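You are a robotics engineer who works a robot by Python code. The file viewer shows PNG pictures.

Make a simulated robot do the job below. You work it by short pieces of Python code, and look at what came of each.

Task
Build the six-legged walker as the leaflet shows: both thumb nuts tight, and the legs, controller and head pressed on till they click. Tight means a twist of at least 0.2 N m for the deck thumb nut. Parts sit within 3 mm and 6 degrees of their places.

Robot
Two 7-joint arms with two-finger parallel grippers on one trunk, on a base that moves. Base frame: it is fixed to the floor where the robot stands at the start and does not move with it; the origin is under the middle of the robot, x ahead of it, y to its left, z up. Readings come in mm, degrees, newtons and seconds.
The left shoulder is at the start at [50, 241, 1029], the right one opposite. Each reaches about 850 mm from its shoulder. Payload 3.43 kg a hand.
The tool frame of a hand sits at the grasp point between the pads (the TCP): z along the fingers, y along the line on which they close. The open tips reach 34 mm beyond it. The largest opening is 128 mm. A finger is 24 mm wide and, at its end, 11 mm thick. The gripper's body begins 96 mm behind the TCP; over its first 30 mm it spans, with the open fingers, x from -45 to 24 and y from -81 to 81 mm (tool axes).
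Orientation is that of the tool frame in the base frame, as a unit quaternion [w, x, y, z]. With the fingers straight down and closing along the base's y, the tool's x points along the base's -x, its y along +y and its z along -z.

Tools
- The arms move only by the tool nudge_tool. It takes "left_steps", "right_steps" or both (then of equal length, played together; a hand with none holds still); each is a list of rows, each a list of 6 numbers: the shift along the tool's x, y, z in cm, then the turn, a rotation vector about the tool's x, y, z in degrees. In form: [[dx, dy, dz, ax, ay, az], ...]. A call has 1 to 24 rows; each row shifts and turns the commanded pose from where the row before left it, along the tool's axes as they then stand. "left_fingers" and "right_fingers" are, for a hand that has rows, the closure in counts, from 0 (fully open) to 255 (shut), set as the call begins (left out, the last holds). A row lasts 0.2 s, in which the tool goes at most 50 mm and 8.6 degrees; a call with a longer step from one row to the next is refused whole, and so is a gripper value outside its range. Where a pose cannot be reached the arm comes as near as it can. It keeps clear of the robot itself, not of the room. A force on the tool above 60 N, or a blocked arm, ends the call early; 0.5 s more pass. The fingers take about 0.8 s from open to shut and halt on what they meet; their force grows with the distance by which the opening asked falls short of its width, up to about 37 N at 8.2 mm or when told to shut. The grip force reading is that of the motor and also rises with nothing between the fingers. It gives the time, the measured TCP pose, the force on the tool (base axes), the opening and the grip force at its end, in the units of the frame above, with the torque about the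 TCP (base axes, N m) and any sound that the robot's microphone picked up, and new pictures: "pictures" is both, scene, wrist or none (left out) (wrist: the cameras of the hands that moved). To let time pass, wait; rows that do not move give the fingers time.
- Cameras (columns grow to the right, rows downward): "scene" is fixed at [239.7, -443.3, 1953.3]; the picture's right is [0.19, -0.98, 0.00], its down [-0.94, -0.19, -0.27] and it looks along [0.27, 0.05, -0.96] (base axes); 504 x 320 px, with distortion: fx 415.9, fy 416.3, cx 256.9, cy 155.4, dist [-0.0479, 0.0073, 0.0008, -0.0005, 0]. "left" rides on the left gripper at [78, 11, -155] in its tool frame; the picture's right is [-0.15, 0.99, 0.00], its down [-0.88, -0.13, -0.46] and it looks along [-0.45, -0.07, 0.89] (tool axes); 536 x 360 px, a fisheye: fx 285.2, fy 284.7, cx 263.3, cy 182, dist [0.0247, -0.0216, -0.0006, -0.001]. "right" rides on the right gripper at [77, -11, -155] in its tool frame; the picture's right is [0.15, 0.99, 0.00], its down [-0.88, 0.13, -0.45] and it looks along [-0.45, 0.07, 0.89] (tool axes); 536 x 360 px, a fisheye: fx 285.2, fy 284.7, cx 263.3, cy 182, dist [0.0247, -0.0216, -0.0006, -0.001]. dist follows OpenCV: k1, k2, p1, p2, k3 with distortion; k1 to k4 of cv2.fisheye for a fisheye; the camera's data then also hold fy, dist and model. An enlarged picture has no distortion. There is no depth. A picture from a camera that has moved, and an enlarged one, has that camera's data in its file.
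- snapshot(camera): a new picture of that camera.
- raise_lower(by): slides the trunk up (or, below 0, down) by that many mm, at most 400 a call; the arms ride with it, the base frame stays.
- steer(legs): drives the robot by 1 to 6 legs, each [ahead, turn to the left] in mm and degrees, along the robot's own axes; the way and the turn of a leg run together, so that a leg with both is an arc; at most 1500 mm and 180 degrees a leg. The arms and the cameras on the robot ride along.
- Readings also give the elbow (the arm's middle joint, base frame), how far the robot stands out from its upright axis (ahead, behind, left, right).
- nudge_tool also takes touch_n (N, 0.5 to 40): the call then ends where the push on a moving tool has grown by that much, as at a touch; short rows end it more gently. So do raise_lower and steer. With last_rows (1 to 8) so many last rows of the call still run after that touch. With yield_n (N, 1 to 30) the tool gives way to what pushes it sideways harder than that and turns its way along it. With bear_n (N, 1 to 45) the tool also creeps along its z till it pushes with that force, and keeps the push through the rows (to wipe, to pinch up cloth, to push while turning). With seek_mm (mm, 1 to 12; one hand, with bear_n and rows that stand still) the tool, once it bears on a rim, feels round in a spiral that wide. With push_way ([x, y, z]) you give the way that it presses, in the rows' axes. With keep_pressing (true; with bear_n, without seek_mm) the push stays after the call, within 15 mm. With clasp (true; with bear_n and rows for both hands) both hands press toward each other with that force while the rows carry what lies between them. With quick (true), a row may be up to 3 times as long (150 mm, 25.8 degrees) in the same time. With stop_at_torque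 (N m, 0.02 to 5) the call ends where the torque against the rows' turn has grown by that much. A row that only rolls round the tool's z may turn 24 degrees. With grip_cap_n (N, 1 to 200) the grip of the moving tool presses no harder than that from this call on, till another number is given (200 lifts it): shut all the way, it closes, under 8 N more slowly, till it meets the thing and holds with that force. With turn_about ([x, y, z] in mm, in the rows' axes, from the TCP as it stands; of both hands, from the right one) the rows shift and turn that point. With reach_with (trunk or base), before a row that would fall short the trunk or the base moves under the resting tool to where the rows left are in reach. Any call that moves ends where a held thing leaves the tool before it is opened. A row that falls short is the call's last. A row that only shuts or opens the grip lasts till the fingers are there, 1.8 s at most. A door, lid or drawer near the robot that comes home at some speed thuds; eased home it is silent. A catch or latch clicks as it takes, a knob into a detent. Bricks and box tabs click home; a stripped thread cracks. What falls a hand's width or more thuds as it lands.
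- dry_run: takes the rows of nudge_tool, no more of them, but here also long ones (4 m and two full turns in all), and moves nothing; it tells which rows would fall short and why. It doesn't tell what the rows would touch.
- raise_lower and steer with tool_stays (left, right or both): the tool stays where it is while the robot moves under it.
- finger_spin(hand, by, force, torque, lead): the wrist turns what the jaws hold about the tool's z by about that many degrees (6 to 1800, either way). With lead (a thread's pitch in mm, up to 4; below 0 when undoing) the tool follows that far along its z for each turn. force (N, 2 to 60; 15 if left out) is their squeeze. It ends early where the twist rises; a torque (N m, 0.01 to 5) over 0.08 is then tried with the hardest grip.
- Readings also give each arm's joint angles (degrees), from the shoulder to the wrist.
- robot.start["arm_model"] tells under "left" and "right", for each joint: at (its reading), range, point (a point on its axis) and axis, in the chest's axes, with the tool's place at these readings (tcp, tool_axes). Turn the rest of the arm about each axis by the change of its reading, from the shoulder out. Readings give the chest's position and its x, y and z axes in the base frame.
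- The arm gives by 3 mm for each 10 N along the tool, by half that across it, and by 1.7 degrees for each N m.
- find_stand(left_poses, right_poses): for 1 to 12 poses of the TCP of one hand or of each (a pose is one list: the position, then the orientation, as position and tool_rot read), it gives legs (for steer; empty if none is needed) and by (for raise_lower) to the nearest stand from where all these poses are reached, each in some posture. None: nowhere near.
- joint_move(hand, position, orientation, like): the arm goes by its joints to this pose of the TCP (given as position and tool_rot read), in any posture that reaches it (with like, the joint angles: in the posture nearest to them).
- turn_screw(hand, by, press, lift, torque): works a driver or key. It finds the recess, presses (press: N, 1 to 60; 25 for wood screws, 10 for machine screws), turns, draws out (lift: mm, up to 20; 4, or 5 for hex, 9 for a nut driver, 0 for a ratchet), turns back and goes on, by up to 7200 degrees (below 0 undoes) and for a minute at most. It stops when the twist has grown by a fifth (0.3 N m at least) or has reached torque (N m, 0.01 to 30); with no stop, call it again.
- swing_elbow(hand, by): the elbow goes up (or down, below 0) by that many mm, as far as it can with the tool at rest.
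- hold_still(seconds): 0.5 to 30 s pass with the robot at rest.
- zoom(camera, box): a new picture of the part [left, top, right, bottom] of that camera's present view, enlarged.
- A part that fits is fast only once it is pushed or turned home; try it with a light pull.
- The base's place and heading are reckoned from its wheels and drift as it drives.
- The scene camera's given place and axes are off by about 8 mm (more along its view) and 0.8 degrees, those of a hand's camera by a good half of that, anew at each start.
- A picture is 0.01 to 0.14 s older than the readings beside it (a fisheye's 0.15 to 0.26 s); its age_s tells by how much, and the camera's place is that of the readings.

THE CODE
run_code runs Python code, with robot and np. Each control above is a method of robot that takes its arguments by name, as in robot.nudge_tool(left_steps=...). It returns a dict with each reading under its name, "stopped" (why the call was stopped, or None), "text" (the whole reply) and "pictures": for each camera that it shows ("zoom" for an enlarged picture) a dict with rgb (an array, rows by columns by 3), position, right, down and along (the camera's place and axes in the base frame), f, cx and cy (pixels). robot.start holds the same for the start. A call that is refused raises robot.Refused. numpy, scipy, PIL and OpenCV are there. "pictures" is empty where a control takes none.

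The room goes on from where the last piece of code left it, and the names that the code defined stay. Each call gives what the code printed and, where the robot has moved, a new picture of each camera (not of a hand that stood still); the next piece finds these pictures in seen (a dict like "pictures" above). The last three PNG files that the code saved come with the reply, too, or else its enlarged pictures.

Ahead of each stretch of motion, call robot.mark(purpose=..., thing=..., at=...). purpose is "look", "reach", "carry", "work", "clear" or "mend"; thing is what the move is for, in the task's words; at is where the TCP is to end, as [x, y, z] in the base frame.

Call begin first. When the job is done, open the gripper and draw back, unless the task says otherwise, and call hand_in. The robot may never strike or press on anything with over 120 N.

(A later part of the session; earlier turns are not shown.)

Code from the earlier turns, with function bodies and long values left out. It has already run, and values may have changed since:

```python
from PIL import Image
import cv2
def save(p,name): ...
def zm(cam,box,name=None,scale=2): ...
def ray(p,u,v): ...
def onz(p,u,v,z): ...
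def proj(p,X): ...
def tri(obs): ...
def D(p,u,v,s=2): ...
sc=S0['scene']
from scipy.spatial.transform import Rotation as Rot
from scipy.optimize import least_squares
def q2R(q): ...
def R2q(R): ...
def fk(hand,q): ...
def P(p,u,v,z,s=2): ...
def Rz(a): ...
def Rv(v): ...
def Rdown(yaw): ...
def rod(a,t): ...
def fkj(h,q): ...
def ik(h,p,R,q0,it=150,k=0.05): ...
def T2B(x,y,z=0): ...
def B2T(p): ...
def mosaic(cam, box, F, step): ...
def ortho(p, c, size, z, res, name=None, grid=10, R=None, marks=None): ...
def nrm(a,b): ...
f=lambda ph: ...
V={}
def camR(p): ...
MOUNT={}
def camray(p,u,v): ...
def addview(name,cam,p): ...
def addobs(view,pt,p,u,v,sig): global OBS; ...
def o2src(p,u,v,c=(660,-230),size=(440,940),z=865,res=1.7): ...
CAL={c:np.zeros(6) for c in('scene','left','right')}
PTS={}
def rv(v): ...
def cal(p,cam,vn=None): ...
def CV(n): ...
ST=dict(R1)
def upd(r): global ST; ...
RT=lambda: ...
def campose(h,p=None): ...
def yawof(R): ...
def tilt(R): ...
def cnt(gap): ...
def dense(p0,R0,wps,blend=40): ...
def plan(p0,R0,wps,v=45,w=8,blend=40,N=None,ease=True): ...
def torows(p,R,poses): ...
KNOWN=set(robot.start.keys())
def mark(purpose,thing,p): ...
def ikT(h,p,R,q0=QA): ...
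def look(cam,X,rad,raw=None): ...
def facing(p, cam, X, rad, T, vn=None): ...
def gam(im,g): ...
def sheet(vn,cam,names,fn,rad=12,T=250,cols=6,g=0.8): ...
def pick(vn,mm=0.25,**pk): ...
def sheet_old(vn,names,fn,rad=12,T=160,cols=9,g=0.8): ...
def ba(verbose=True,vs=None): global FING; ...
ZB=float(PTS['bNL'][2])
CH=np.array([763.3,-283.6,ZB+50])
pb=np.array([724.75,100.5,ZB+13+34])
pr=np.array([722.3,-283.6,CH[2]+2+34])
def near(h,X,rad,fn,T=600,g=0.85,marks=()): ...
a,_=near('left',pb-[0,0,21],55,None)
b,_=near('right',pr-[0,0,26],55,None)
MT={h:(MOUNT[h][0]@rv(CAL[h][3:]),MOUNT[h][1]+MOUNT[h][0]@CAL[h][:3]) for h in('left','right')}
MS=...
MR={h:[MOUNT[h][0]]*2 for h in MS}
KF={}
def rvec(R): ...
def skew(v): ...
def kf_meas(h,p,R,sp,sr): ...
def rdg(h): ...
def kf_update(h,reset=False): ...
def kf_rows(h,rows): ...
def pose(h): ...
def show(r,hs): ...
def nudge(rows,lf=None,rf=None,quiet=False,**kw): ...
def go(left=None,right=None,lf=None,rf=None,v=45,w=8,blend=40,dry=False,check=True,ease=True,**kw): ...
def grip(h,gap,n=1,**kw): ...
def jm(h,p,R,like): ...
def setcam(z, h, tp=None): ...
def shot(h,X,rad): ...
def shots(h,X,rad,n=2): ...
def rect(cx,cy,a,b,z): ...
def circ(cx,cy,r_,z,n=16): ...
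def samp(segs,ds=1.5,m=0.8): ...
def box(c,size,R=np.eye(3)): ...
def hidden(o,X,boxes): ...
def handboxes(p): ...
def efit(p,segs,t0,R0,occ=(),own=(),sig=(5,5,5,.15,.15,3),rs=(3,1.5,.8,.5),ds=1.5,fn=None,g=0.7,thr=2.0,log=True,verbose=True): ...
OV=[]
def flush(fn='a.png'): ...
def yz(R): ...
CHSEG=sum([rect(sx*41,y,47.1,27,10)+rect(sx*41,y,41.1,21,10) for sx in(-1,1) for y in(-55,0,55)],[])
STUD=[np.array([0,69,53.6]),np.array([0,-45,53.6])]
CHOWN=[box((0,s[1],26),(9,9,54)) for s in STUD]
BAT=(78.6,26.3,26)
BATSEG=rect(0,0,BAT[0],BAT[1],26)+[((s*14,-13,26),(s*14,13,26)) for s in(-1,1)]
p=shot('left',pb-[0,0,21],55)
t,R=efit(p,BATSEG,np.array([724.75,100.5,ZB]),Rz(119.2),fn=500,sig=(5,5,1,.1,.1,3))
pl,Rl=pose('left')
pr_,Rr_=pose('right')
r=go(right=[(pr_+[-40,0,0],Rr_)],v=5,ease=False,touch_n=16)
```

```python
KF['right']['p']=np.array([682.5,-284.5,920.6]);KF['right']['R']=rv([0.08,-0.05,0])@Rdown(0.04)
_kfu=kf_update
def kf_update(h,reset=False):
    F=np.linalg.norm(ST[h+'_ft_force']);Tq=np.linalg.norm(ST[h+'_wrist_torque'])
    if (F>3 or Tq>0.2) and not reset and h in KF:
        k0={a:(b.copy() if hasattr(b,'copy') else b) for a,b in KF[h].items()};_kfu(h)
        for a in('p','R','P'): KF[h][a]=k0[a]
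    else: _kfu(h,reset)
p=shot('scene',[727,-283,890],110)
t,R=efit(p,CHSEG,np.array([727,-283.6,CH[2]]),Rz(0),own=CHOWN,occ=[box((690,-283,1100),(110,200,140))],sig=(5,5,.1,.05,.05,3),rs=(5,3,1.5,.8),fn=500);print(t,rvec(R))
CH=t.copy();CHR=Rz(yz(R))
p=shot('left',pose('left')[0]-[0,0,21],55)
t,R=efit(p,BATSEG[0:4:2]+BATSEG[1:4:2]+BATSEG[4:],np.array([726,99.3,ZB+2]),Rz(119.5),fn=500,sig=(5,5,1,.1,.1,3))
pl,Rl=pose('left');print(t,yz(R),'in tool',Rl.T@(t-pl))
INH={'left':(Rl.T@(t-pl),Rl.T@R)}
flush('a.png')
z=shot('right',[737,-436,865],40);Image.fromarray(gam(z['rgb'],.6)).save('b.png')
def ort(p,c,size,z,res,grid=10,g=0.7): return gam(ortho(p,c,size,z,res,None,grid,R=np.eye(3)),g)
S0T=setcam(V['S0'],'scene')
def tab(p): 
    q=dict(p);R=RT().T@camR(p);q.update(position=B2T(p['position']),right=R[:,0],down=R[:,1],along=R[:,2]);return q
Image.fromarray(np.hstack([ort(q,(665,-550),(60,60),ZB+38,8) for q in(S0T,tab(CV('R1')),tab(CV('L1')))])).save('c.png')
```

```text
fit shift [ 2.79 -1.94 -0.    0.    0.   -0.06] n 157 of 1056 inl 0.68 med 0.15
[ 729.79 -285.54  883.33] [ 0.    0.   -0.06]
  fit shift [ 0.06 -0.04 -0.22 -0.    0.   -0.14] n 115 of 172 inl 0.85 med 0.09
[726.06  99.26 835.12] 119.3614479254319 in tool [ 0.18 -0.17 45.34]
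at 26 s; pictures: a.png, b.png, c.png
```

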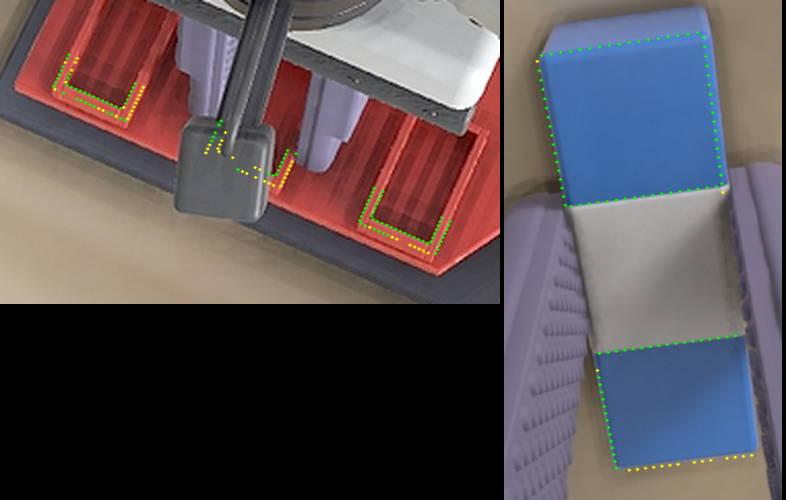

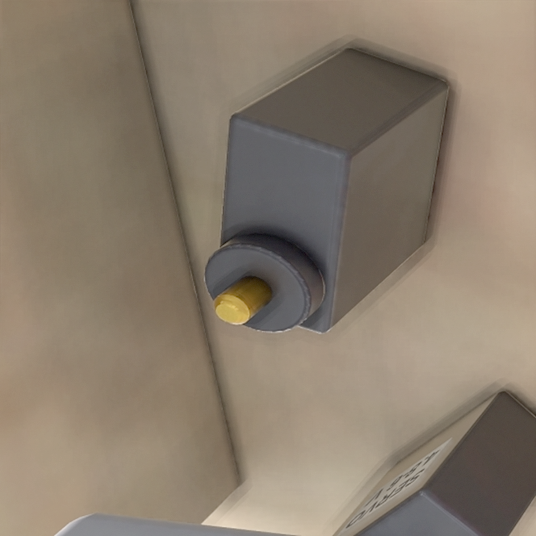

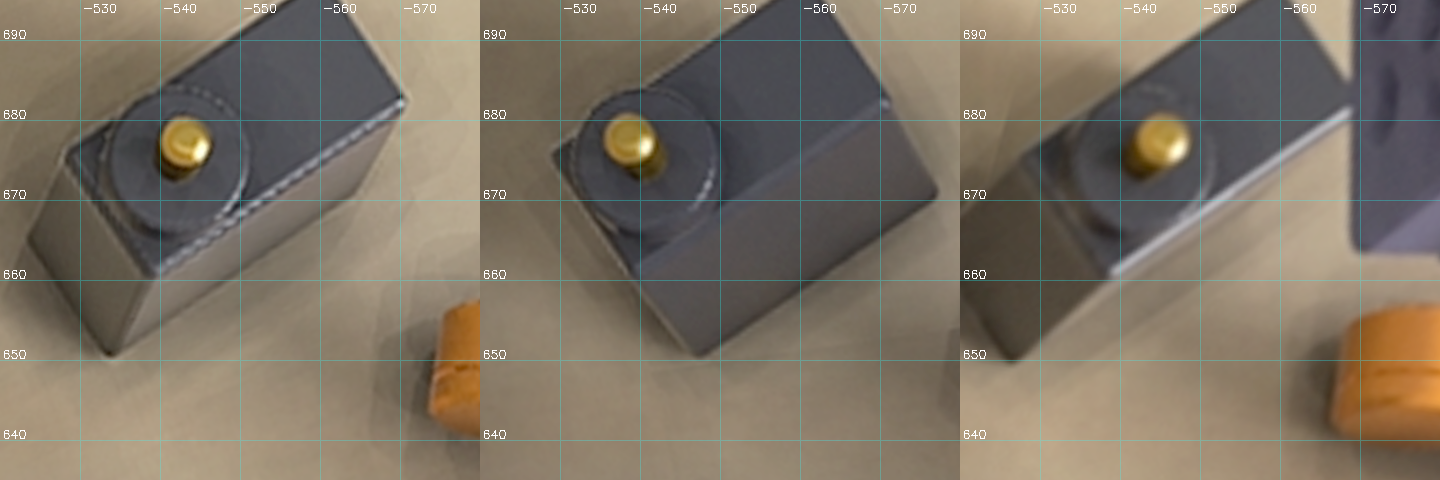

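```python
zq=setcam(z,'right',rdg('right'))
uvs=np.array([(233,116),(349,151),(329,333),(349,47),(448,81),(430,241),(259,289),(228,311)],float)
def f(x):
    cx,cy,a,L,W,Hh,so,zb,zs_=x[:9];R=Rz(a)
    M=np.array([(-L/2,-W/2,Hh),(-L/2,W/2,Hh),(L/2,W/2,Hh),(-L/2,-W/2,0),(-L/2,W/2,0),(L/2,W/2,0),(so,0,zb),(so,0,zs_)])
    return np.r_[(proj(zq,M@R.T+[cx,cy,ZB])-uvs).ravel(),(zs_-49.5)]
s=least_squares(f,[737,-436,-10,40,20,37,10,40,49]);print(s.x,np.abs(s.fun).max())
SVL,SVW,SVH,SVO=40.,20.,37.,10.
def svsegs(L=39.6,W=19.6,Hh=37,so=10,zb=40,zs=49):
    S=rect(0,0,L,W,Hh)+circ(so,0,8.8,zb)+circ(so,0,3,zs-1,10)+rect(0,0,L,W,0)+[((a*L/2,b*W/2,0),(a*L/2,b*W/2,Hh)) for a in(-1,1) for b in(-1,1)]
    return S,[box((0,0,Hh/2),(L-.6,W-.6,Hh-.6)),box((so,0,zb-1.5),(14,14,2.6))]
SVSEG,SVOWN=svsegs()
SV={}
for k,a in(('s1',68),('s2',-46),('s3',-10),('s4',124),('s5',136),('s6',-92)):
    sh=B2T(PTS[k]);c=np.r_[sh[:2]-10*Rz(a)[:2,0],ZB]
    t,R=efit(S0T,SVSEG,c,Rz(a),own=SVOWN,sig=(3,3,.1,.05,.05,6),rs=(2,1.5,1,.7),fn=250,g=.55);SV[k]=(t,yz(R));print(k,t,yz(R))
flush()
```

```text
[ 731.54 -435.78  -12.27   38.53   18.89   35.99    9.29   42.41   50.61] 1.8435563842234615
  fit shift [ 0.63  1.06 -0.    0.   -0.51  0.58] n 215 of 294 inl 0.78 med 0.12
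s1 [773.18 199.03 833.33] 68.58225678501326
  fit shift [ 0.43 -0.15 -0.    0.    0.    1.99] n 217 of 294 inl 0.60 med 0.21
s2 [ 813.19 -424.9   833.33] -44.0053079750606
  fit shift [ 0.71  0.07 -0.    0.    0.   -2.85] n 235 of 294 inl 0.62 med 0.17
s3 [ 737.21 -436.11  833.33] -12.854783323185922
  fit shift [-0.22 -0.04 -0.   -0.   -0.    1.21] n 229 of 294 inl 0.64 med 0.17
s4 [ 679.33 -549.57  833.33] 125.206554224526
  fit shift [-0.29 -0.52 -0.   -0.   -0.   -0.75] n 219 of 294 inl 0.58 med 0.20
s5 [ 606.75 -566.2   833.33] 135.25235858170151
  fit shift [ 0.12  0.02 -0.    0.   -0.    1.57] n 208 of 294 inl 0.52 med 0.24
s6 [ 629.81 -653.14  833.33] -90.42510571050946
at 26 s; pictures: a.png
```

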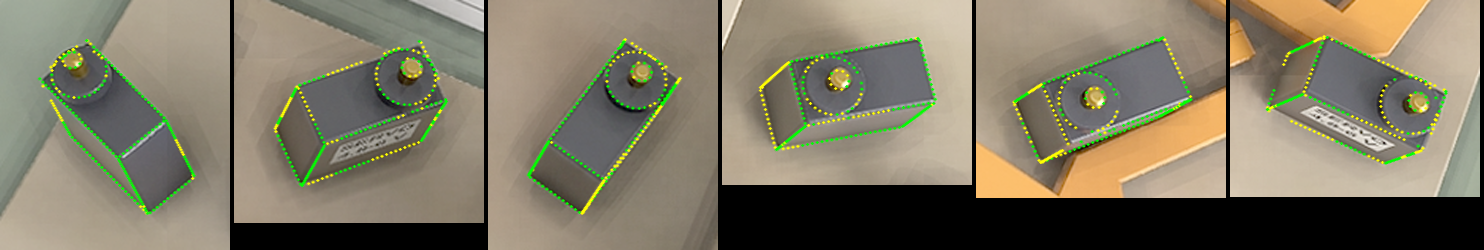

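```python
def planeview(p,O,ex,ey,size,res,grid=10,g=0.8,c=(0,0)):
    # picture of the plane through O; ex to the right, ey up
    w=int(size[0]*res);h=int(size[1]*res);vv,uu=np.mgrid[0:h,0:w]
    X=(np.array(O)+(c[0]+(uu.ravel()[:,None]-w/2)/res)*np.array(ex)+(c[1]+(h/2-vv.ravel()[:,None])/res)*np.array(ey))
    uv=proj(p,X).reshape(h,w,2).astype(np.float32);im=gam(cv2.remap(p['rgb'],uv[...,0],uv[...,1],cv2.INTER_CUBIC),g);ov=im.copy()
    if grid:
        for x in np.arange(np.ceil((c[0]-size[0]/2)/grid)*grid,c[0]+size[0]/2,grid):
            u=int(round(w/2+(x-c[0])*res));cv2.line(ov,(u,0),(u,h),(0,255,255),1)
            for a in(im,ov): cv2.putText(a,'%d'%x,(u+2,12),0,0.38,(255,255,255),1)
        for y in np.arange(np.ceil((c[1]-size[1]/2)/grid)*grid,c[1]+size[1]/2,grid):
            v=int(round(h/2-(y-c[1])*res));cv2.line(ov,(0,v),(w,v),(0,255,255),1)
            for a in(im,ov): cv2.putText(a,'%d'%y,(2,v-2),0,0.38,(255,255,255),1)
    return cv2.addWeighted(im,.75,ov,.25,0)
q=setcam(mosaic('left',[130,120,400,300],900,(150,150)),'left');pl,Rl=pose('left')
Image.fromarray(planeview(q,pl+Rl@[12,0,0],Rl[:,1],Rl[:,2],(130,150),4.5,c=(0,-30))).save('a.png')
```

```text
at 26 s; pictures: a.png
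```

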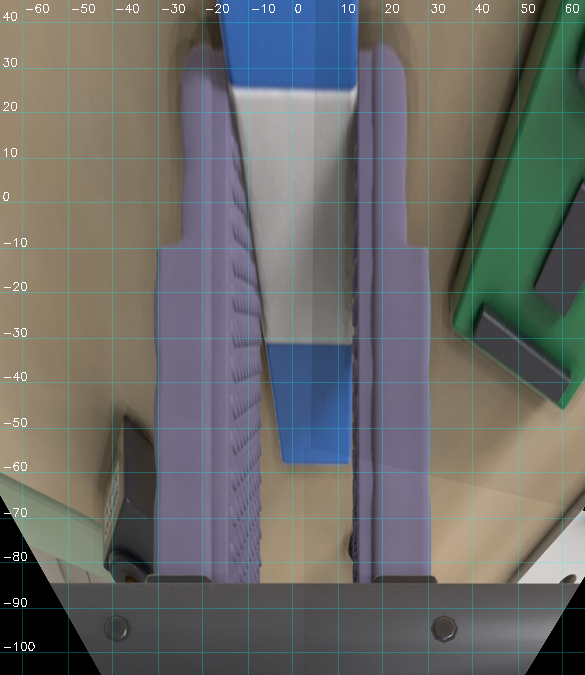

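```python
pr_,Rr_=pose('right')
mark('work','chassis stand, to make room for the far legs',pr_+[-7,0,0])
go(right=[(pr_+[-7,0,0],Rr_)],v=5,ease=False,check=False)
CH=CH+[-7.5,0.5,0]
mark('clear','chassis',pr_+[-7,0,0])
grip('right',36,n=1)
pr_,Rr_=pose('right');pl,Rl=pose('left')
SVG=16+34   # TCP above the servo's foot
ps=SV['s3'][0]+[0,0,SVG];Rs=Rdown(SV['s3'][1])
pbt=CH+[0,12,45.3+22]
mark('carry','battery',pbt)
r=go(left=[(pl+[0,0,130],Rl,60),(pbt+[0,40,75],Rdown(90),45),(pbt,Rdown(90))],right=[(pr_+[0,0,75],Rr_,30),(ps+[0,0,100],Rs,40),(ps,Rs)],rf=35,v=40,dry=True)
```

```text
right p [ 675.5 -284.5  920.6] yaw 0.04 tilt [0.05 0.08] inn [ 4.9 -1.3 -0.3 -0.2 -1.  -0.2] F [11.1 -0.7  1.9] T [-0.05 -0.31  0.2 ] gap 27.0 grip 37.3 q [ 100   13 -103   93  -82   79 -102]
  t 26.6 stopped None []
right p [ 676.38 -285.09  920.41] yaw 0.01 tilt [0.26 0.02] inn [ 3.7 -2.5 -0.4 -0.3 -1.  -0.2] F [ 1.   0.5 -0.3] T [ 0.01 -0.05  0.01] gap 35.7 grip 0.1 q [ 100   13 -103   93  -82   79 -102]
  t 27.7 stopped None ['left_mean force: [-0.61, 0.24, 0.78]', 'right_mean force: [1.17, 0.23, 0.01]']
15 rows; every row is in reach
at 28 s; pictures: scene, right
```

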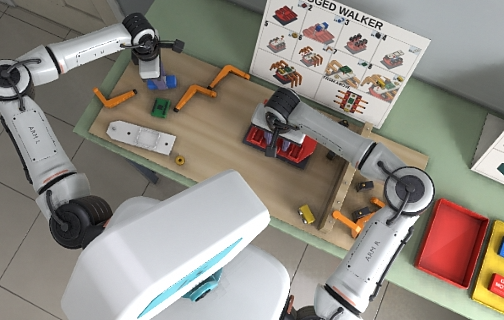

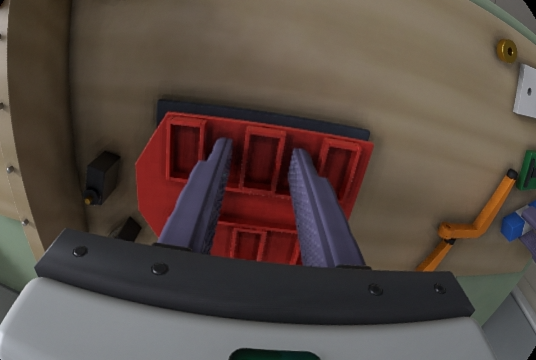

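```python
print(rdg('right')[0],tilt(rdg('right')[1]),KF['right']['d'])
p=shots('right',CH+[-20,0,10],100)
t,R=efit(p,CHSEG,np.array([717.5,-285,884.]),Rz(0),own=CHOWN,sig=(5,5,5,2,2,3));print(t,rvec(R),'tool',pose('right')[0],tilt(pose('right')[1]))
p=shot('scene',[720,-283,890],110)
t,R=efit(p,CHSEG,np.array([722,-285,CH[2]]),Rz(0),own=CHOWN,occ=[box((660,-283,1100),(110,200,140))],sig=(5,5,.1,.05,.05,3),rs=(3,1.5,.8),fn=600);print(t,rvec(R));flush()
```

```text
[ 678.54 -286.79  919.9 ] [ 1.07 -0.22] [ 1.34 -0.48  0.66  0.05 -0.04 -0.02]
  fit shift [ 0.15 -0.04  0.06  0.2   0.79  0.03] n 456 of 1056 inl 0.91 med 0.05
[ 717.65 -285.04  884.06] [0.2  0.79 0.03] tool [ 676.38 -285.09  920.41] [0.26 0.02]
code31:123: RuntimeWarning: Mean of empty slice.
  if verbose: print('  fit shift',x,'n',ok.sum(),'of',len(ok),'inl %.2f'%(np.abs(e[ok])<.25).mean(),'med %.2f'%np.median(np.abs(e[ok])))
numpy/_core/_methods.py:144: RuntimeWarning: invalid value encountered in scalar divide
  ret = ret.dtype.type(ret / rcount)
numpy/_core/fromnumeric.py:3860: RuntimeWarning: Mean of empty slice.
  return _methods._mean(a, axis=axis, dtype=dtype,
  fit shift [0. 0. 0. 0. 0. 0.] n 0 of 1056 inl nan med nan
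Traceback (most recent call last):
  File "code37", line 5, in <module>
    t,R=efit(p,CHSEG,np.array([722,-285,CH[2]]),Rz(0),own=CHOWN,occ=[box((660,-283,1100),(110,200,140))],sig=(5,5,.1,.05,.05,3),rs=(3,1.5,.8),fn=600);print(t,rvec(R));flush()
        ~~~~^^^^^^^^^^^^^^^^^^^^^^^^^^^^^^^^^^^^^^^^^^^^^^^^^^^^^^^^^^^^^^^^^^^^^^^^^^^^^^^^^^^^^^^^^^^^^^^^^^^^^^^^^^^^^^^^^^^^^^^^^^^^^^^^^^^^^^^^^
  File "code31", line 126, in efit
    uv=proj(p,P_(x));lo=np.maximum(uv[ok].min(0)-25,0).astype(int);hi=np.minimum(uv[ok].max(0)+25,[W,Hh]).astype(int);S_=(fn if isinstance(fn,int) else 700)/max(hi-lo)
                                   ~~~~~~~~~~^^^
ValueError: zero-size array to reduction operation minimum which has no identity
at 28 s; pictures: 207_zoom.png, 208_zoom.png, 209_zoom.png
```

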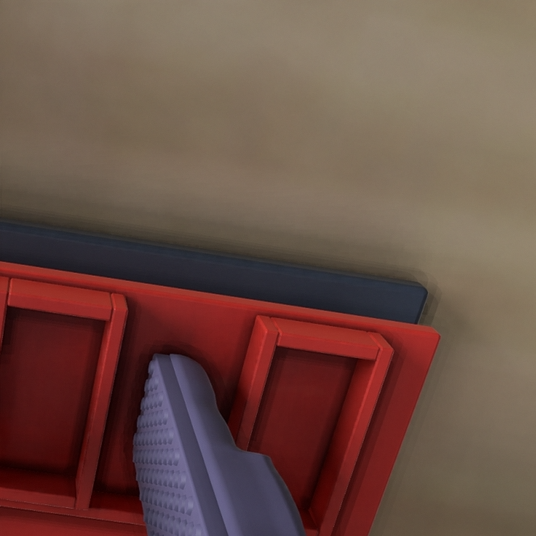

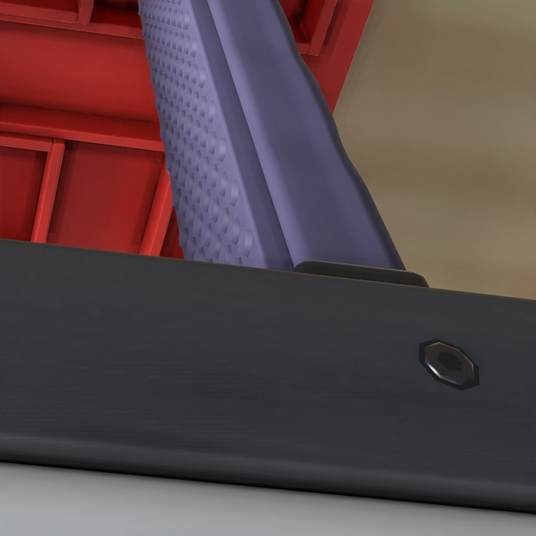

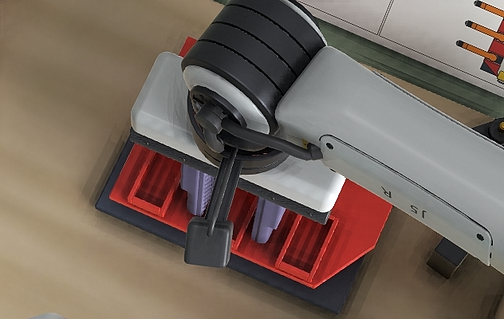

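```python
p_,R_=rdg('right');KF['right'].update(p=p_+KF['right']['d'][:3]/2,R=R_,P=np.diag([9.]*3+[1.]*3))
CH=np.array([720.6,-286,883.3])
pr_,Rr_=pose('right');pl,Rl=pose('left')
pbt=CH+[0,12,45.3+24];ps1=ps+[0,0,45]
mark('carry','battery',pbt)
r=go(left=[(pl+[0,0,130],Rl,60),(pbt+[0,40,75],Rdown(90),45),(pbt,Rdown(90))],right=[(pr_+[0,0,75],Rr_,30),(ps+[0,-10,110],Rs,30),(ps1,Rs)],rf=35,v=40,dry=True)
# clearance between the two hands at the end
print('left cam',pbt+Rdown(90)@[78,11,-155],'right body y',ps1[1]+81)
```

```text
15 rows; every row is in reach
left cam [ 709.6 -352.  1107.6] right body y -355.1096936759384
at 28 s; pictures: scene
```

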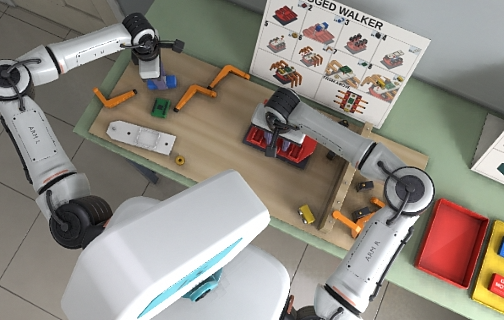

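```python
SVG=19+34
ps1=SV['s4'][0]+[0,0,SVG+40];Rs=Rdown(SV['s4'][1]-180)
mark('carry','battery',pbt)
r=go(left=[(pl+[0,0,130],Rl,60),(pbt+[0,40,75],Rdown(90),45),(pbt,Rdown(90))],right=[(pr_+[0,0,85],Rr_,30),(ps1+[0,0,85],Rs,35),(ps1,Rs)],rf=35,v=40)
def fitch(h,occ=(),fn=600,rad=100,rs=(3,1.5,.8,.5)):
    global CHl
    p=shots(h,CH+[0,0,10],rad)
    t,R=efit(p,CHSEG,CH,CHR,own=CHOWN+PLACED,occ=occ,fn=fn,sig=(5,5,5,.3,.3,3),rs=rs);print('chassis',t,rvec(R));return t,R,p
PLACED=[];CHR=Rz(0)
pl,Rl=pose('left')
tc,Rc,p=fitch('left',occ=[box(pl+Rl@[0,0,32.3],(79,27,26),Rl)])
t,R=efit(p,BATSEG,pl+Rl@INH['left'][0],Rl@INH['left'][1],fn=400,sig=(2,.2,.3,.1,.1,.3));print('battery in tool',Rl.T@(t-pl),yz(R))
def fitsv(h,k,fn=400,rs=(3,1.5,.8,.5),sig=(4,4,1.5,.1,.1,3)):
    p=shot(h,SV[k][0]+[0,0,25],40)
    t,R=efit(p,SVSEG,SV[k][0],Rz(SV[k][1]),own=SVOWN,sig=sig,fn=fn,g=.55,rs=rs);print(k,t,yz(R));return t,yz(R),p
ts,ys,p2=fitsv('right','s4');flush()
```

```text
left p [ 720.69 -273.62  952.99] yaw 89.94 tilt [-0.03 -0.06] inn [ 0.8  0.9  0.5 -0.2  0.1 -0.3] F [ 0.3 -0.  -1. ] T [ 0.02 -0.03  0.  ] gap 27.0 grip 37.0 q [ 109    8 -110   81  -68   76  -23]
right p [ 676.09 -548.4   924.33] yaw -54.61 tilt [-1.4   0.11] inn [-3.5  1.2 -2.1  0.1  1.4  0.2] F [ 0.3 -0.4  0.1] T [ 0.01  0.01 -0.02] gap 35.7 grip 0.0 q [ 106   56 -110  108  -82   82  -76]
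  t 31.2 stopped None []
  fit shift [ 0.83 -0.97 -0.18  0.39 -0.03 -0.1 ] n 676 of 1056 inl 0.87 med 0.09
chassis [ 721.43 -286.97  883.12] [ 0.39 -0.03 -0.1 ]
  fit shift [-0.62 -3.04  5.62  0.01 -0.   -1.4 ] n 103 of 172 inl 0.76 med 0.12
battery in tool [ 3.23  0.45 39.72] 88.38211380080436
  fit shift [ 1.21 -1.   -3.62  0.02 -0.45  0.61] n 217 of 294 inl 0.78 med 0.12
s4 [ 680.54 -550.57  829.7 ] 125.81759105605789
at 31 s; pictures: scene, right, left, a.png
```

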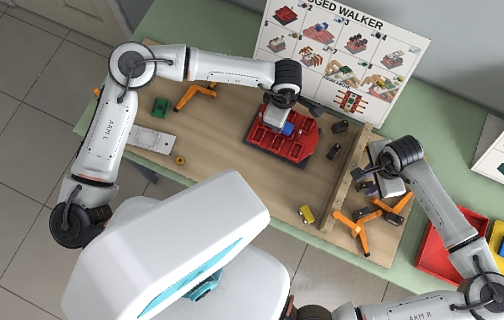

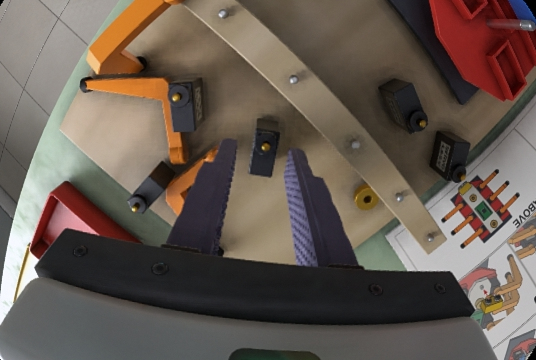

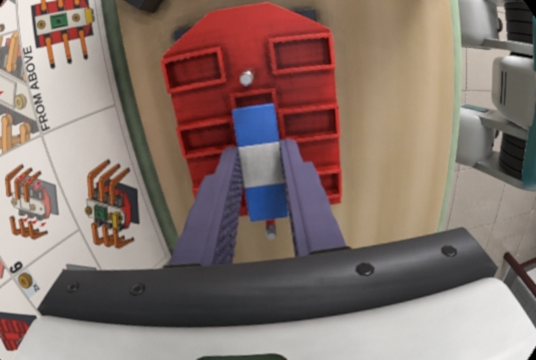

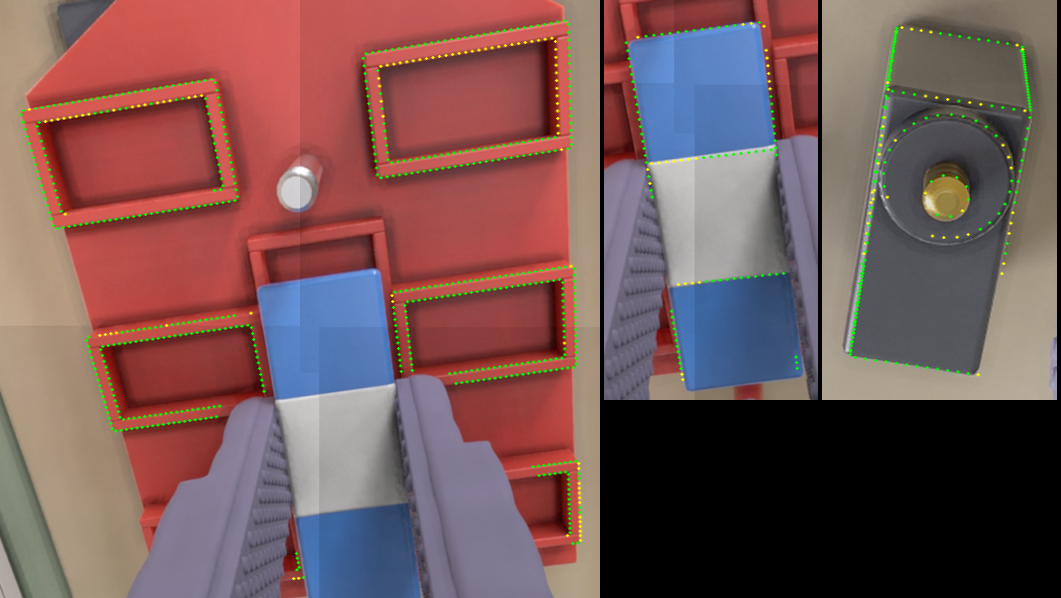

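```python
def efit(p,segs,t0,R0,occ=(),own=(),sig=(5,5,5,.15,.15,3),rs=(3,1.5,.8,.5),ds=1.5,fn=None,g=0.7,thr=2.0,log=True,verbose=True,par=None,psig=None):
    # segs: list of segments, or a function of par giving one
    global PAR
    npar=0 if par is None else len(par);par=np.array(par if npar else [],float)
    S0_=segs(par) if npar else segs;A=np.array(S0_,float)
    idx=[];fr=[]
    for i,(a,b) in enumerate(A):
        L=np.linalg.norm(b-a);m=0.8
        for s in ([L/2] if L<2*m+ds else np.linspace(m,L-m,int((L-2*m)/ds)+1)): idx.append(i);fr.append(s/L)
    idx=np.array(idx);fr=np.array(fr)[:,None];pts=lambda A:A[idx,0]*(1-fr)+A[idx,1]*fr
    X=pts(A);T=(A[:,1]-A[:,0])[idx];T/=np.linalg.norm(T,axis=1)[:,None];t0=np.array(t0,float);x=np.zeros(6+npar)
    dX=[pts(np.array(segs(par+np.eye(npar)[i]*.01),float))*100-X*100 for i in range(npar)]
    im=p['rgb'].astype(np.float32);im=cv2.GaussianBlur(np.log(im+12)*100 if log else im,(0,0),1.0);o=p['position'];Hh,W=im.shape[:2];sig=np.r_[sig,psig if npar else []]
    P_=lambda x:((X+sum(x[6+i]*dX[i] for i in range(npar)))@(rv(x[3:6])@R0).T+t0+x[:3])
    for rr in rs:
        Xw=P_(x);Rn=rv(x[3:6])@R0;uv=proj(p,Xw);tv=proj(p,Xw+0.1*T@Rn.T)-uv;fs=np.linalg.norm(tv,axis=1);tv/=fs[:,None]+1e-12;n=np.c_[-tv[:,1],tv[:,0]]
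        ppm=p['f']/((Xw-o)@p['along']);k=rr*np.median(ppm);s=np.arange(-k-1,k+1.01,0.5);fs=np.minimum(1,fs*10/ppm)
        ok=~hidden(o,Xw,list(occ)+handboxes(p)+[(t0+x[:3]+Rn@c,hs,Rn@Rb) for c,hs,Rb in own])&(uv[:,0]>k+3)&(uv[:,0]<W-k-3)&(uv[:,1]>k+3)&(uv[:,1]<Hh-k-3)
        prof=0
        for dt in(-2,0,2):
            q=(uv[:,None]+dt*tv[:,None]+s[None,:,None]*n[:,None]).astype(np.float32);prof=prof+cv2.remap(im,q[...,0],q[...,1],cv2.INTER_LINEAR)/3
        gr=np.linalg.norm(prof[:,2:]-prof[:,:-2],axis=2);s2=s[1:-1]
        pk=(gr[:,1:-1]>=gr[:,:-2])&(gr[:,1:-1]>=gr[:,2:]);sc_=np.where(pk,np.sqrt(gr[:,1:-1])*np.exp(-.5*(s2[1:-1]/k)**2),0);j=sc_.argmax(1)+1;i=np.arange(len(j))
        den=gr[i,j-1]-2*gr[i,j]+gr[i,j+1];off=s2[j]+0.5*np.clip(0.5*(gr[i,j-1]-gr[i,j+1])/np.where(den==0,-1,den),-.5,.5)
        ok&=(gr[i,j]>thr)&(sc_.max(1)>0);tg=uv+off[:,None]*n;err=lambda y:((proj(p,P_(y))-tg)*n).sum(1)/ppm;c=max(0.2,rr/3)
        for it in range(8):
            e=err(x);J=np.array([(err(x+np.eye(len(x))[a]*1e-3)-e)/1e-3 for a in range(len(x))]).T
            w=ok*fs/(1+(e/c)**2)/c**2/10
            x=x-np.linalg.solve(J.T@(J*w[:,None])+np.diag(1/sig**2),J.T@(w*e)+x/sig**2)
    e=err(x);PAR=par+x[6:]
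    if verbose: print('  fit shift',x[:6],'n %d/%d'%(ok.sum(),len(ok)),'inl %.2f'%(np.abs(e[ok])<.25).mean(),'med %.2f'%np.median(np.abs(e[ok])),PAR if npar else '')
    if fn is not None and ok.any():
        uv=proj(p,P_(x));lo=np.maximum(uv[ok].min(0)-25,0).astype(int);hi=np.minimum(uv[ok].max(0)+25,[W,Hh]).astype(int);S_=fn/max(hi-lo)
        ov=cv2.resize(gam(p['rgb'][lo[1]:hi[1],lo[0]:hi[0]],g),None,fx=S_,fy=S_,interpolation=cv2.INTER_CUBIC if S_>1 else cv2.INTER_AREA)
        for a,k_,ee in zip((uv-lo+.5)*S_-.5,ok,e):
            if k_: cv2.circle(ov,(int(a[0]*16),int(a[1]*16)),14,(0,255,0) if abs(ee)<.25 else (255,255,0),-1,cv2.LINE_AA,4)
        OV.append(ov)
    return t0+x[:3],rv(x[3:6])@R0
tc,Rc=efit(p,CHSEG,CH,CHR,own=CHOWN,occ=[box(pl+Rl@[0,0,32.3],(79,27,26),Rl)],sig=(5,5,5,.3,.3,3));print(tc,rvec(Rc))
q=shot('left',pl-[0,0,21],55)
bseg=lambda a:rect(0,0,a[0],a[1],26)+[((s*a[2],-13,26),(s*a[2],13,26)) for s in(-1,1)]
t,R=efit(q,bseg,pl+Rl@[0,0,46],Rl@INH['left'][1],fn=500,sig=(1,1,.3,.1,.1,.3),par=[78.6,27,14],psig=[1,.5,1]);print('battery in tool',Rl.T@(t-pl),yz(R))
t,R=efit(p2,lambda a:svsegs(*a)[0],SV['s4'][0],Rz(SV['s4'][1]),own=SVOWN,sig=(4,4,.5,.1,.1,3),fn=500,g=.55,par=[39,19,36,10,40,49],psig=[1,1,1,1,1,1],rs=(3,1.5,1,.8,.5));print(t,yz(R));flush()
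```

```text
fit shift [ 0.82 -1.   -0.19  0.2  -0.   -0.1 ] n 675/1056 inl 0.88 med 0.10 
[ 721.42 -287.    883.11] [ 0.2 -0.  -0.1]
  fit shift [-0.54 -0.76 -0.03  0.01 -0.   -0.03] n 85/172 inl 0.98 med 0.04 [78.62 26.97 14.94]
battery in tool [ 0.76  0.54 46.03] 89.75167467716376
  fit shift [ 0.02  0.05  0.03  0.   -0.01  0.67] n 185/282 inl 0.82 med 0.11 [39.24 19.13 35.71  9.52 40.19 49.01]
[ 679.35 -549.52  833.36] 125.87607597201831
at 31 s; pictures: a.png
```

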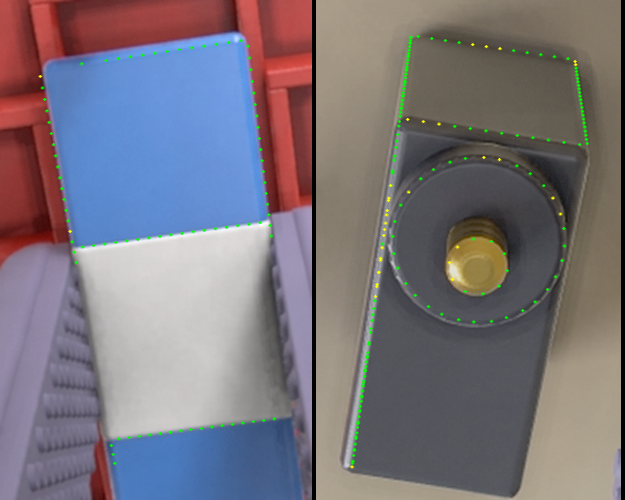

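```python
SVSEG,SVOWN=svsegs(39.2,19.2,35.8,9.55,40,49)
SV['s4']=(t,yz(R));CH=tc.copy();CHR=Rz(yz(Rc))
pl,Rl=pose('left');Rg=Rdown(90+yz(Rc)+0.1);g_=CH+CHR@[0,11.9,0]-Rg@[0.4,0.3,46]
mark('carry','battery',g_)
r=go(left=[(g_+[0,0,15],Rg,3),(g_+[0,0,-2],Rg)],v=5,ease=False,check=False,touch_n=5)
print('goal',g_)
def peek(h,X,rad,T=450,g=.75):
    z=shot(h,X,rad*1.2);X=np.array(X,float);a=X-z['position'];dist=np.linalg.norm(a);a/=dist
    rr=np.cross(z['down'],a);rr/=np.linalg.norm(rr);dn=np.cross(a,rr);F=T/2/(rad/dist)
    K=np.array([[F,0,T/2],[0,F,T/2],[0,0,1]]);K0=np.array([[z['f'],0,z['cx']],[0,z['f'],z['cy']],[0,0,1]])
    im=cv2.warpPerspective(z['rgb'],K0@camR(z).T@np.array([rr,dn,a]).T@np.linalg.inv(K),(T,T),flags=cv2.INTER_CUBIC|cv2.WARP_INVERSE_MAP)
    OV.append(gam(im,g));q=dict(z);q.update(right=rr,down=dn,along=a,f=F,cx=T/2,cy=T/2,rgb=im);return q
def relch(h,occ,fn=450):
    p=shots(h,CH+[0,0,10],90)
    t,R=efit(p,CHSEG,CH,CHR,own=CHOWN+PLACED,occ=occ,fn=fn,sig=(5,5,5,.3,.3,3));print('chassis',t,rvec(R));return t,R
pl,Rl=pose('left');tc,Rc=relch('left',[box(pl+Rl@[0,0,32.3],(79,27,26),Rl)])
print('battery in chassis',Rc.T@(pl+Rl@[0.4,0.3,46]-tc));flush()
```

```text
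left p [ 722.03 -274.08  938.92] yaw 89.84 tilt [-0.04 -0.18] inn [ 0.3  0.6 11.8 -0.3  0.1 -0.3] F [-0.8  0.6  0.9] T [-0.03  0.03 -0.02] gap 27.0 grip 37.5 q [ 107    8 -111   80  -69   75  -23]
  t 32.8 stopped stopped in row 6 (left hand): the force on the tool changed by as much as was asked; the commanded pose now lies on the row's line, as far along as the tool got ["stopped in row 6 (left hand): the force on the tool changed by as much as was asked; the commanded pose now lies on the row's line, as far along as the tool got"]
goal [ 721.74 -274.7   929.11]
  fit shift [ 0.13  0.63 -0.27  0.15  0.03 -0.19] n 684/1056 inl 0.85 med 0.10 
chassis [ 721.55 -286.37  882.84] [ 0.15  0.03 -0.28]
battery in chassis [ 0.08 11.77 10.05]
at 33 s; pictures: scene, left, a.png
```

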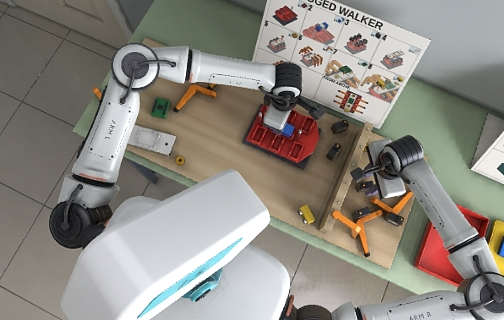

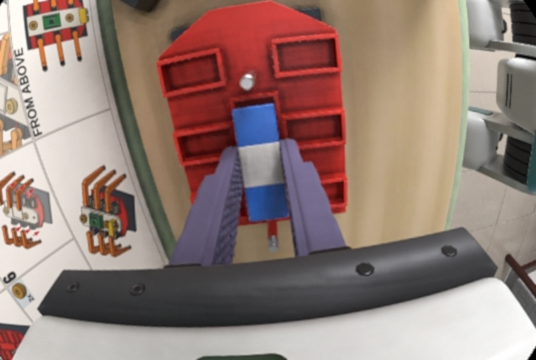

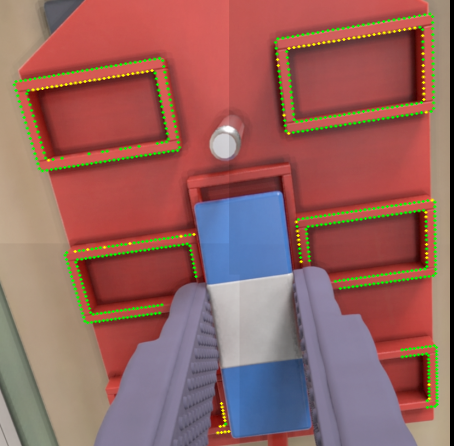

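```python
CH=tc.copy();CHR=Rz(yz(Rc))
q1=peek('left',CH+[0,-26,16],25,600);q2=peek('left',CH+[0,50,16],35,500);q3=peek('scene',CH+[0,-10,16],45,500)
pl,Rl=pose('left')
for q,im in zip((q1,q2,q3),OV):
    for a,b in rect(0,11.9,28.9,80.3,10):
        u=proj(q,[CH+CHR@a,CH+CHR@b]);cv2.line(im,tuple(u[0].round().astype(int).tolist()),tuple(u[1].round().astype(int).tolist()),(0,255,0),1)
flush()
```

```text
at 33 s; pictures: a.png
```

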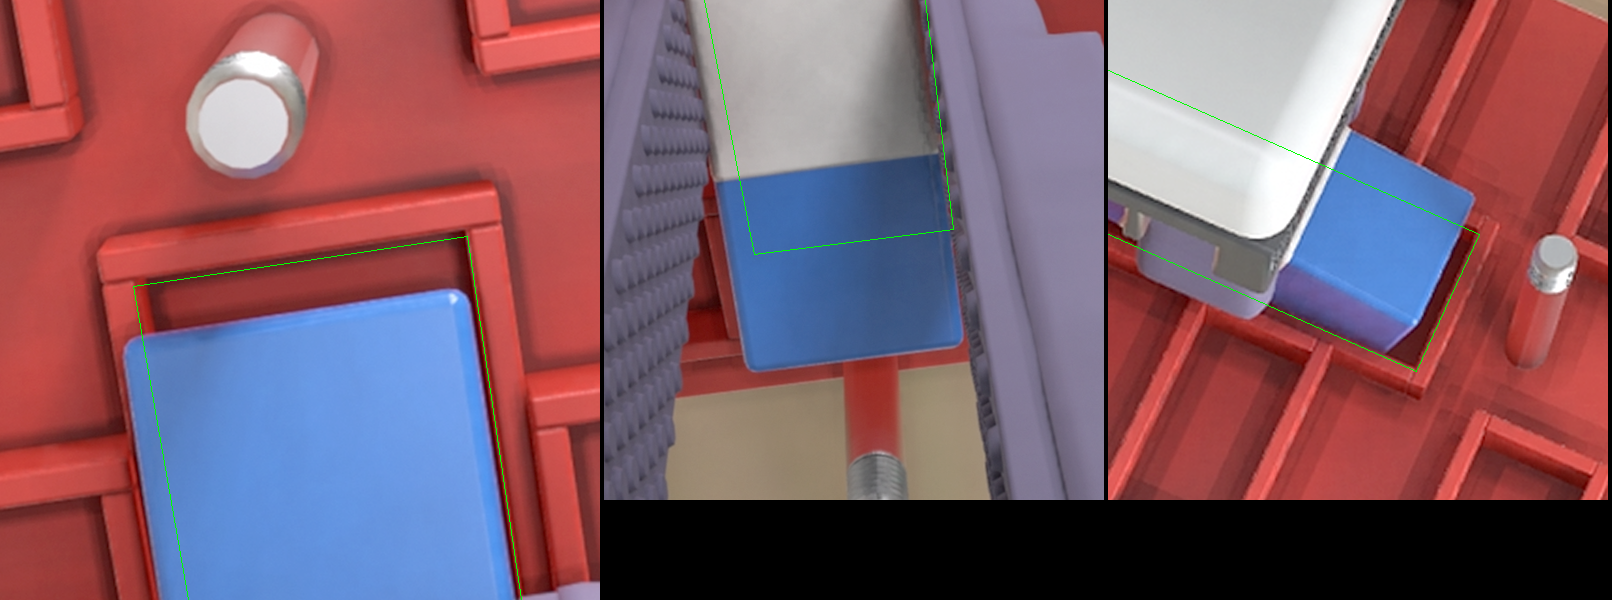

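```python
for a,b in(((123,339),(1475-1108,197)),((470,287),(1419-1108,320))):
    X,e=tri([(q1,*a),(q3,*b)]);print(CHR.T@(X-CH),e)
for z_ in(0,5,10): print(z_,CHR.T@(onz(q3,1393-1108,349,CH[2]+z_)-CH))
for z_ in(26,31,36): print(z_,[CHR.T@(onz(q2,u-604,v,CH[2]+z_)-CH) for u,v in((747,372),(964,346),(717,181),(938,154))])
print(ST['left_ft_force'],rdg('left')[0])
```

```text
[ 14.27 -26.28  26.09] [0.6702544799297272, 0.6702544799297228]
[-13.48 -27.11  32.03] [0.9075502699446378, 0.9075502699447017]
0 [ -8.96 -22.27   0.  ]
5 [-10.7  -22.58   5.  ]
10 [-12.43 -22.89  10.  ]
26 [array([16.48, 61.45, 26.  ]), array([-13.77,  61.59,  26.  ]), array([15.35, 31.45, 26.  ]), array([-13.4 ,  31.69,  26.  ])]
31 [array([15.73, 58.11, 31.  ]), array([-13.7 ,  58.24,  31.  ]), array([14.63, 28.92, 31.  ]), array([-13.34,  29.16,  31.  ])]
36 [array([14.98, 54.76, 36.  ]), array([-13.63,  54.89,  36.  ]), array([13.9 , 26.39, 36.  ]), array([-13.28,  26.62,  36.  ])]
[-0.6, 0.8, 0.9] [ 722.11 -273.84  939.2 ]
at 33 s; pictures: none, as the robot has not moved
```

```python
q=shot('left',pl-[0,0,21],55)
BSEG=rect(0,0,78.6,27,26)+[((s*14,-13,26),(s*14,13,26)) for s in(-1,1)]
for pit in(4,8):
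    R0=rv([pit,0,0])@Rl@INH['left'][1]
    t,R=efit(q,BSEG,pl+Rl@[0,0,27]-R0@[0,0,19],R0,fn=500,sig=(1,3,3,8,.1,.3),rs=(4,2,1,.6))
    print(CHR.T@(t-CH),rvec(R@Rz(-yz(R))),[CHR.T@(t+R@[s*39.3,0,0]-CH) for s in(-1,1)])
flush()
```

```text
fit shift [-0.17  1.59  2.1   6.14  0.   -0.18] n 117/172 inl 0.88 med 0.07 
[ 0.2  15.06 12.23] [9.96 0.02 0.01] [array([  0.06, -23.65,   5.43]), array([ 0.35, 53.77, 19.02])]
  fit shift [-0.14  0.42  1.81  2.35  0.   -0.16] n 117/172 inl 0.85 med 0.06 
[ 0.24 15.21 12.07] [10.16  0.01  0.01] [array([  0.1 , -23.48,   5.13]), array([ 0.38, 53.89, 19.  ])]
at 33 s; pictures: a.png
```

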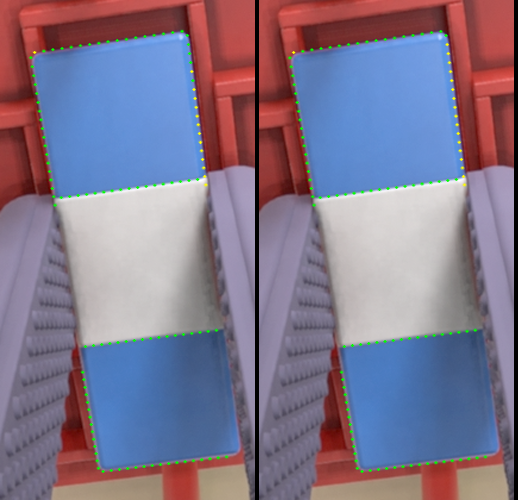

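```python
pl,Rl=pose('left');ti,Ri=Rl.T@(t-pl),Rl.T@R
Rb=CHR@Rz(90);Rg=Rb@Ri.T;g_=CH+CHR@[0,11.9,0]-Rg@ti
mark('mend','battery',g_)
go(left=[(g_+[0,0,12],Rg)],v=5,w=4,check=False)
pl,Rl=pose('left');tc,Rc=relch('left',[box(pl+Rl@ti+[0,0,13],(79,27,26),Rl@Ri)],fn=None)
q=shot('left',pl-[0,0,21],55)
t,R=efit(q,BSEG,pl+Rl@ti,Rl@Ri,fn=400,sig=(1,2,2,3,.1,.3),rs=(2,1,.6));print(Rc.T@(t-tc),rvec(Rc.T@R@Rz(-90)));flush()
```

```text
left p [ 721.69 -269.53  938.52] yaw 90.07 tilt [ -0.01 -10.21] inn [-0.1  0.1 -0.3  0.2  0.1  0.1] F [-0.7  1.1  0.5] T [ 0.07  0.08 -0.02] gap 27.0 grip 37.5 q [ 105   16 -109   87  -70   68  -24]
  t 33.8 stopped None []
  fit shift [-0.22 -0.99  0.95 -0.12  0.18 -0.03] n 687/1056 inl 0.76 med 0.12 
chassis [ 721.33 -287.36  883.79] [-0.12  0.18 -0.31]
  fit shift [-0.01 -0.15  0.28 -0.17 -0.   -0.09] n 118/172 inl 0.88 med 0.07 
[ 0.09 12.82 11.2 ] [ 0.03 -0.16 -0.03]
at 34 s; pictures: scene, left, a.png
```

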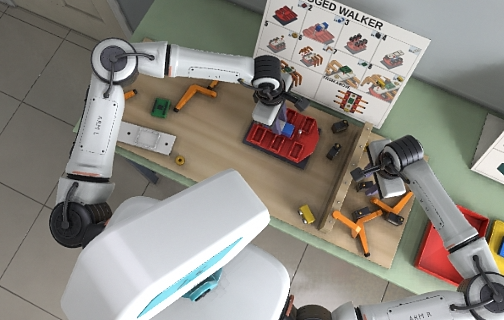

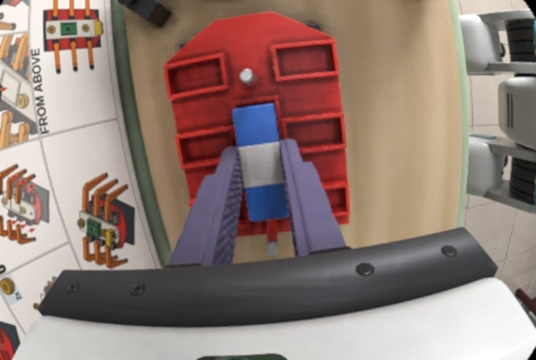

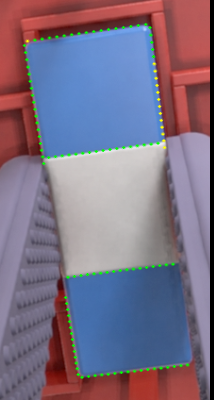

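```python
pl,Rl=pose('left')
mark('carry','battery',pl+[0,-1,-11])
r=go(left=[(pl+[0,-1,-0.5],Rl,0),(pl+[0,-1,-14],Rl)],v=2.5,ease=False,check=False,touch_n=5)
pl,Rl=pose('left');tc,Rc=relch('left',[box(pl+Rl@ti+[0,0,13],(79,27,26),Rl@Ri)],fn=None)
q=shot('left',pl-[0,0,21],55)
t,R=efit(q,BSEG,pl+Rl@ti,Rl@Ri,fn=400,sig=(1,2,2,3,.1,.3),rs=(2,1,.6));print(Rc.T@(t-tc),rvec(Rc.T@R@Rz(-90)))
q3=peek('scene',CH+[0,-10,16],45,400);flush()
```

```text
left p [ 722.53 -271.    937.75] yaw 90.04 tilt [  0.05 -10.12] inn [ 0.8 -0.5 13.2  0.2 -0.1 -0. ] F [-0.5  0.4 -0.9] T [-0.02  0.   -0.04] gap 27.0 grip 36.7 q [ 105   16 -109   87  -70   68  -24]
  t 35.0 stopped stopped in row 3 (left hand): the force on the tool changed by as much as was asked; the commanded pose now lies on the row's line, as far along as the tool got ["stopped in row 3 (left hand): the force on the tool changed by as much as was asked; the commanded pose now lies on the row's line, as far along as the tool got"]
  fit shift [ 0.62 -0.66  1.   -0.01  0.02  0.08] n 674/1056 inl 0.76 med 0.12 
chassis [ 722.17 -287.03  883.84] [-0.01  0.02 -0.2 ]
  fit shift [ 0.01 -0.15  0.32 -0.21 -0.   -0.1 ] n 118/172 inl 0.87 med 0.07 
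[ 0.21 11.11 10.38] [-0.03 -0.07 -0.17]
at 35 s; pictures: scene, a.png
```

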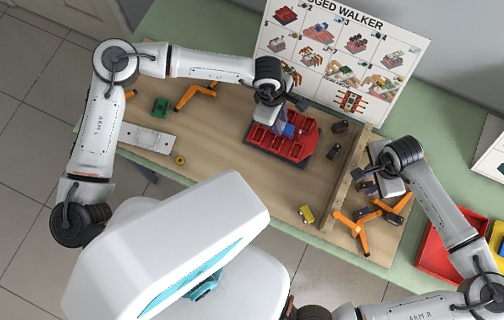

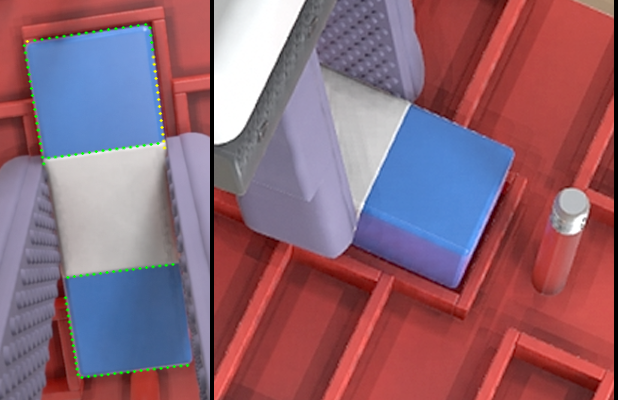

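```python
CH=tc.copy();CHR=Rz(yz(Rc))
ps_=shot('scene',CH+[0,-20,10],60);hb=handboxes({'tool':pose('left'),'gap':27})+[box(pl+Rl@[0,0,-170],(80,170,150),Rl)]
bb=box(t+R@[0,0,13],(79,27,26),R)
BPK=rect(0,11.9,28.9,80.3,10)+rect(0,11.9,34.9,86.3,10)
t2,R2=efit(ps_,CHSEG+BPK,CH,CHR,own=CHOWN,occ=hb+[bb],sig=(3,3,.1,.05,.05,1),rs=(2,1,.6),fn=700);print(t2,yz(R2))
B3=BSEG+rect(0,0,78.6,27,0)+[((s*14,a*13.5,0),(s*14,a*13.5,26)) for s in(-1,1) for a in(-1,1)]+[((s*39.3,a*13.5,0),(s*39.3,a*13.5,26)) for s in(-1,1) for a in(-1,1)]
t3,R3=efit(ps_,B3,t+(t2-tc),R,own=[box((0,0,13),(78,26.4,25.4))],occ=hb,sig=(3,3,.5,.3,.3,.5),rs=(2,1,.6),fn=600);print(R2.T@(t3-t2));flush()
```

```text
fit shift [ 0.31  1.22 -0.    0.    0.01  0.1 ] n 549/1360 inl 0.74 med 0.13 
[ 722.48 -285.82  883.83] -0.10288590513148782
  fit shift [-1.34  0.65 -0.05  0.15 -0.07  0.04] n 110/446 inl 0.78 med 0.13 
[-1.11 11.77 10.33]
at 35 s; pictures: a.png
```

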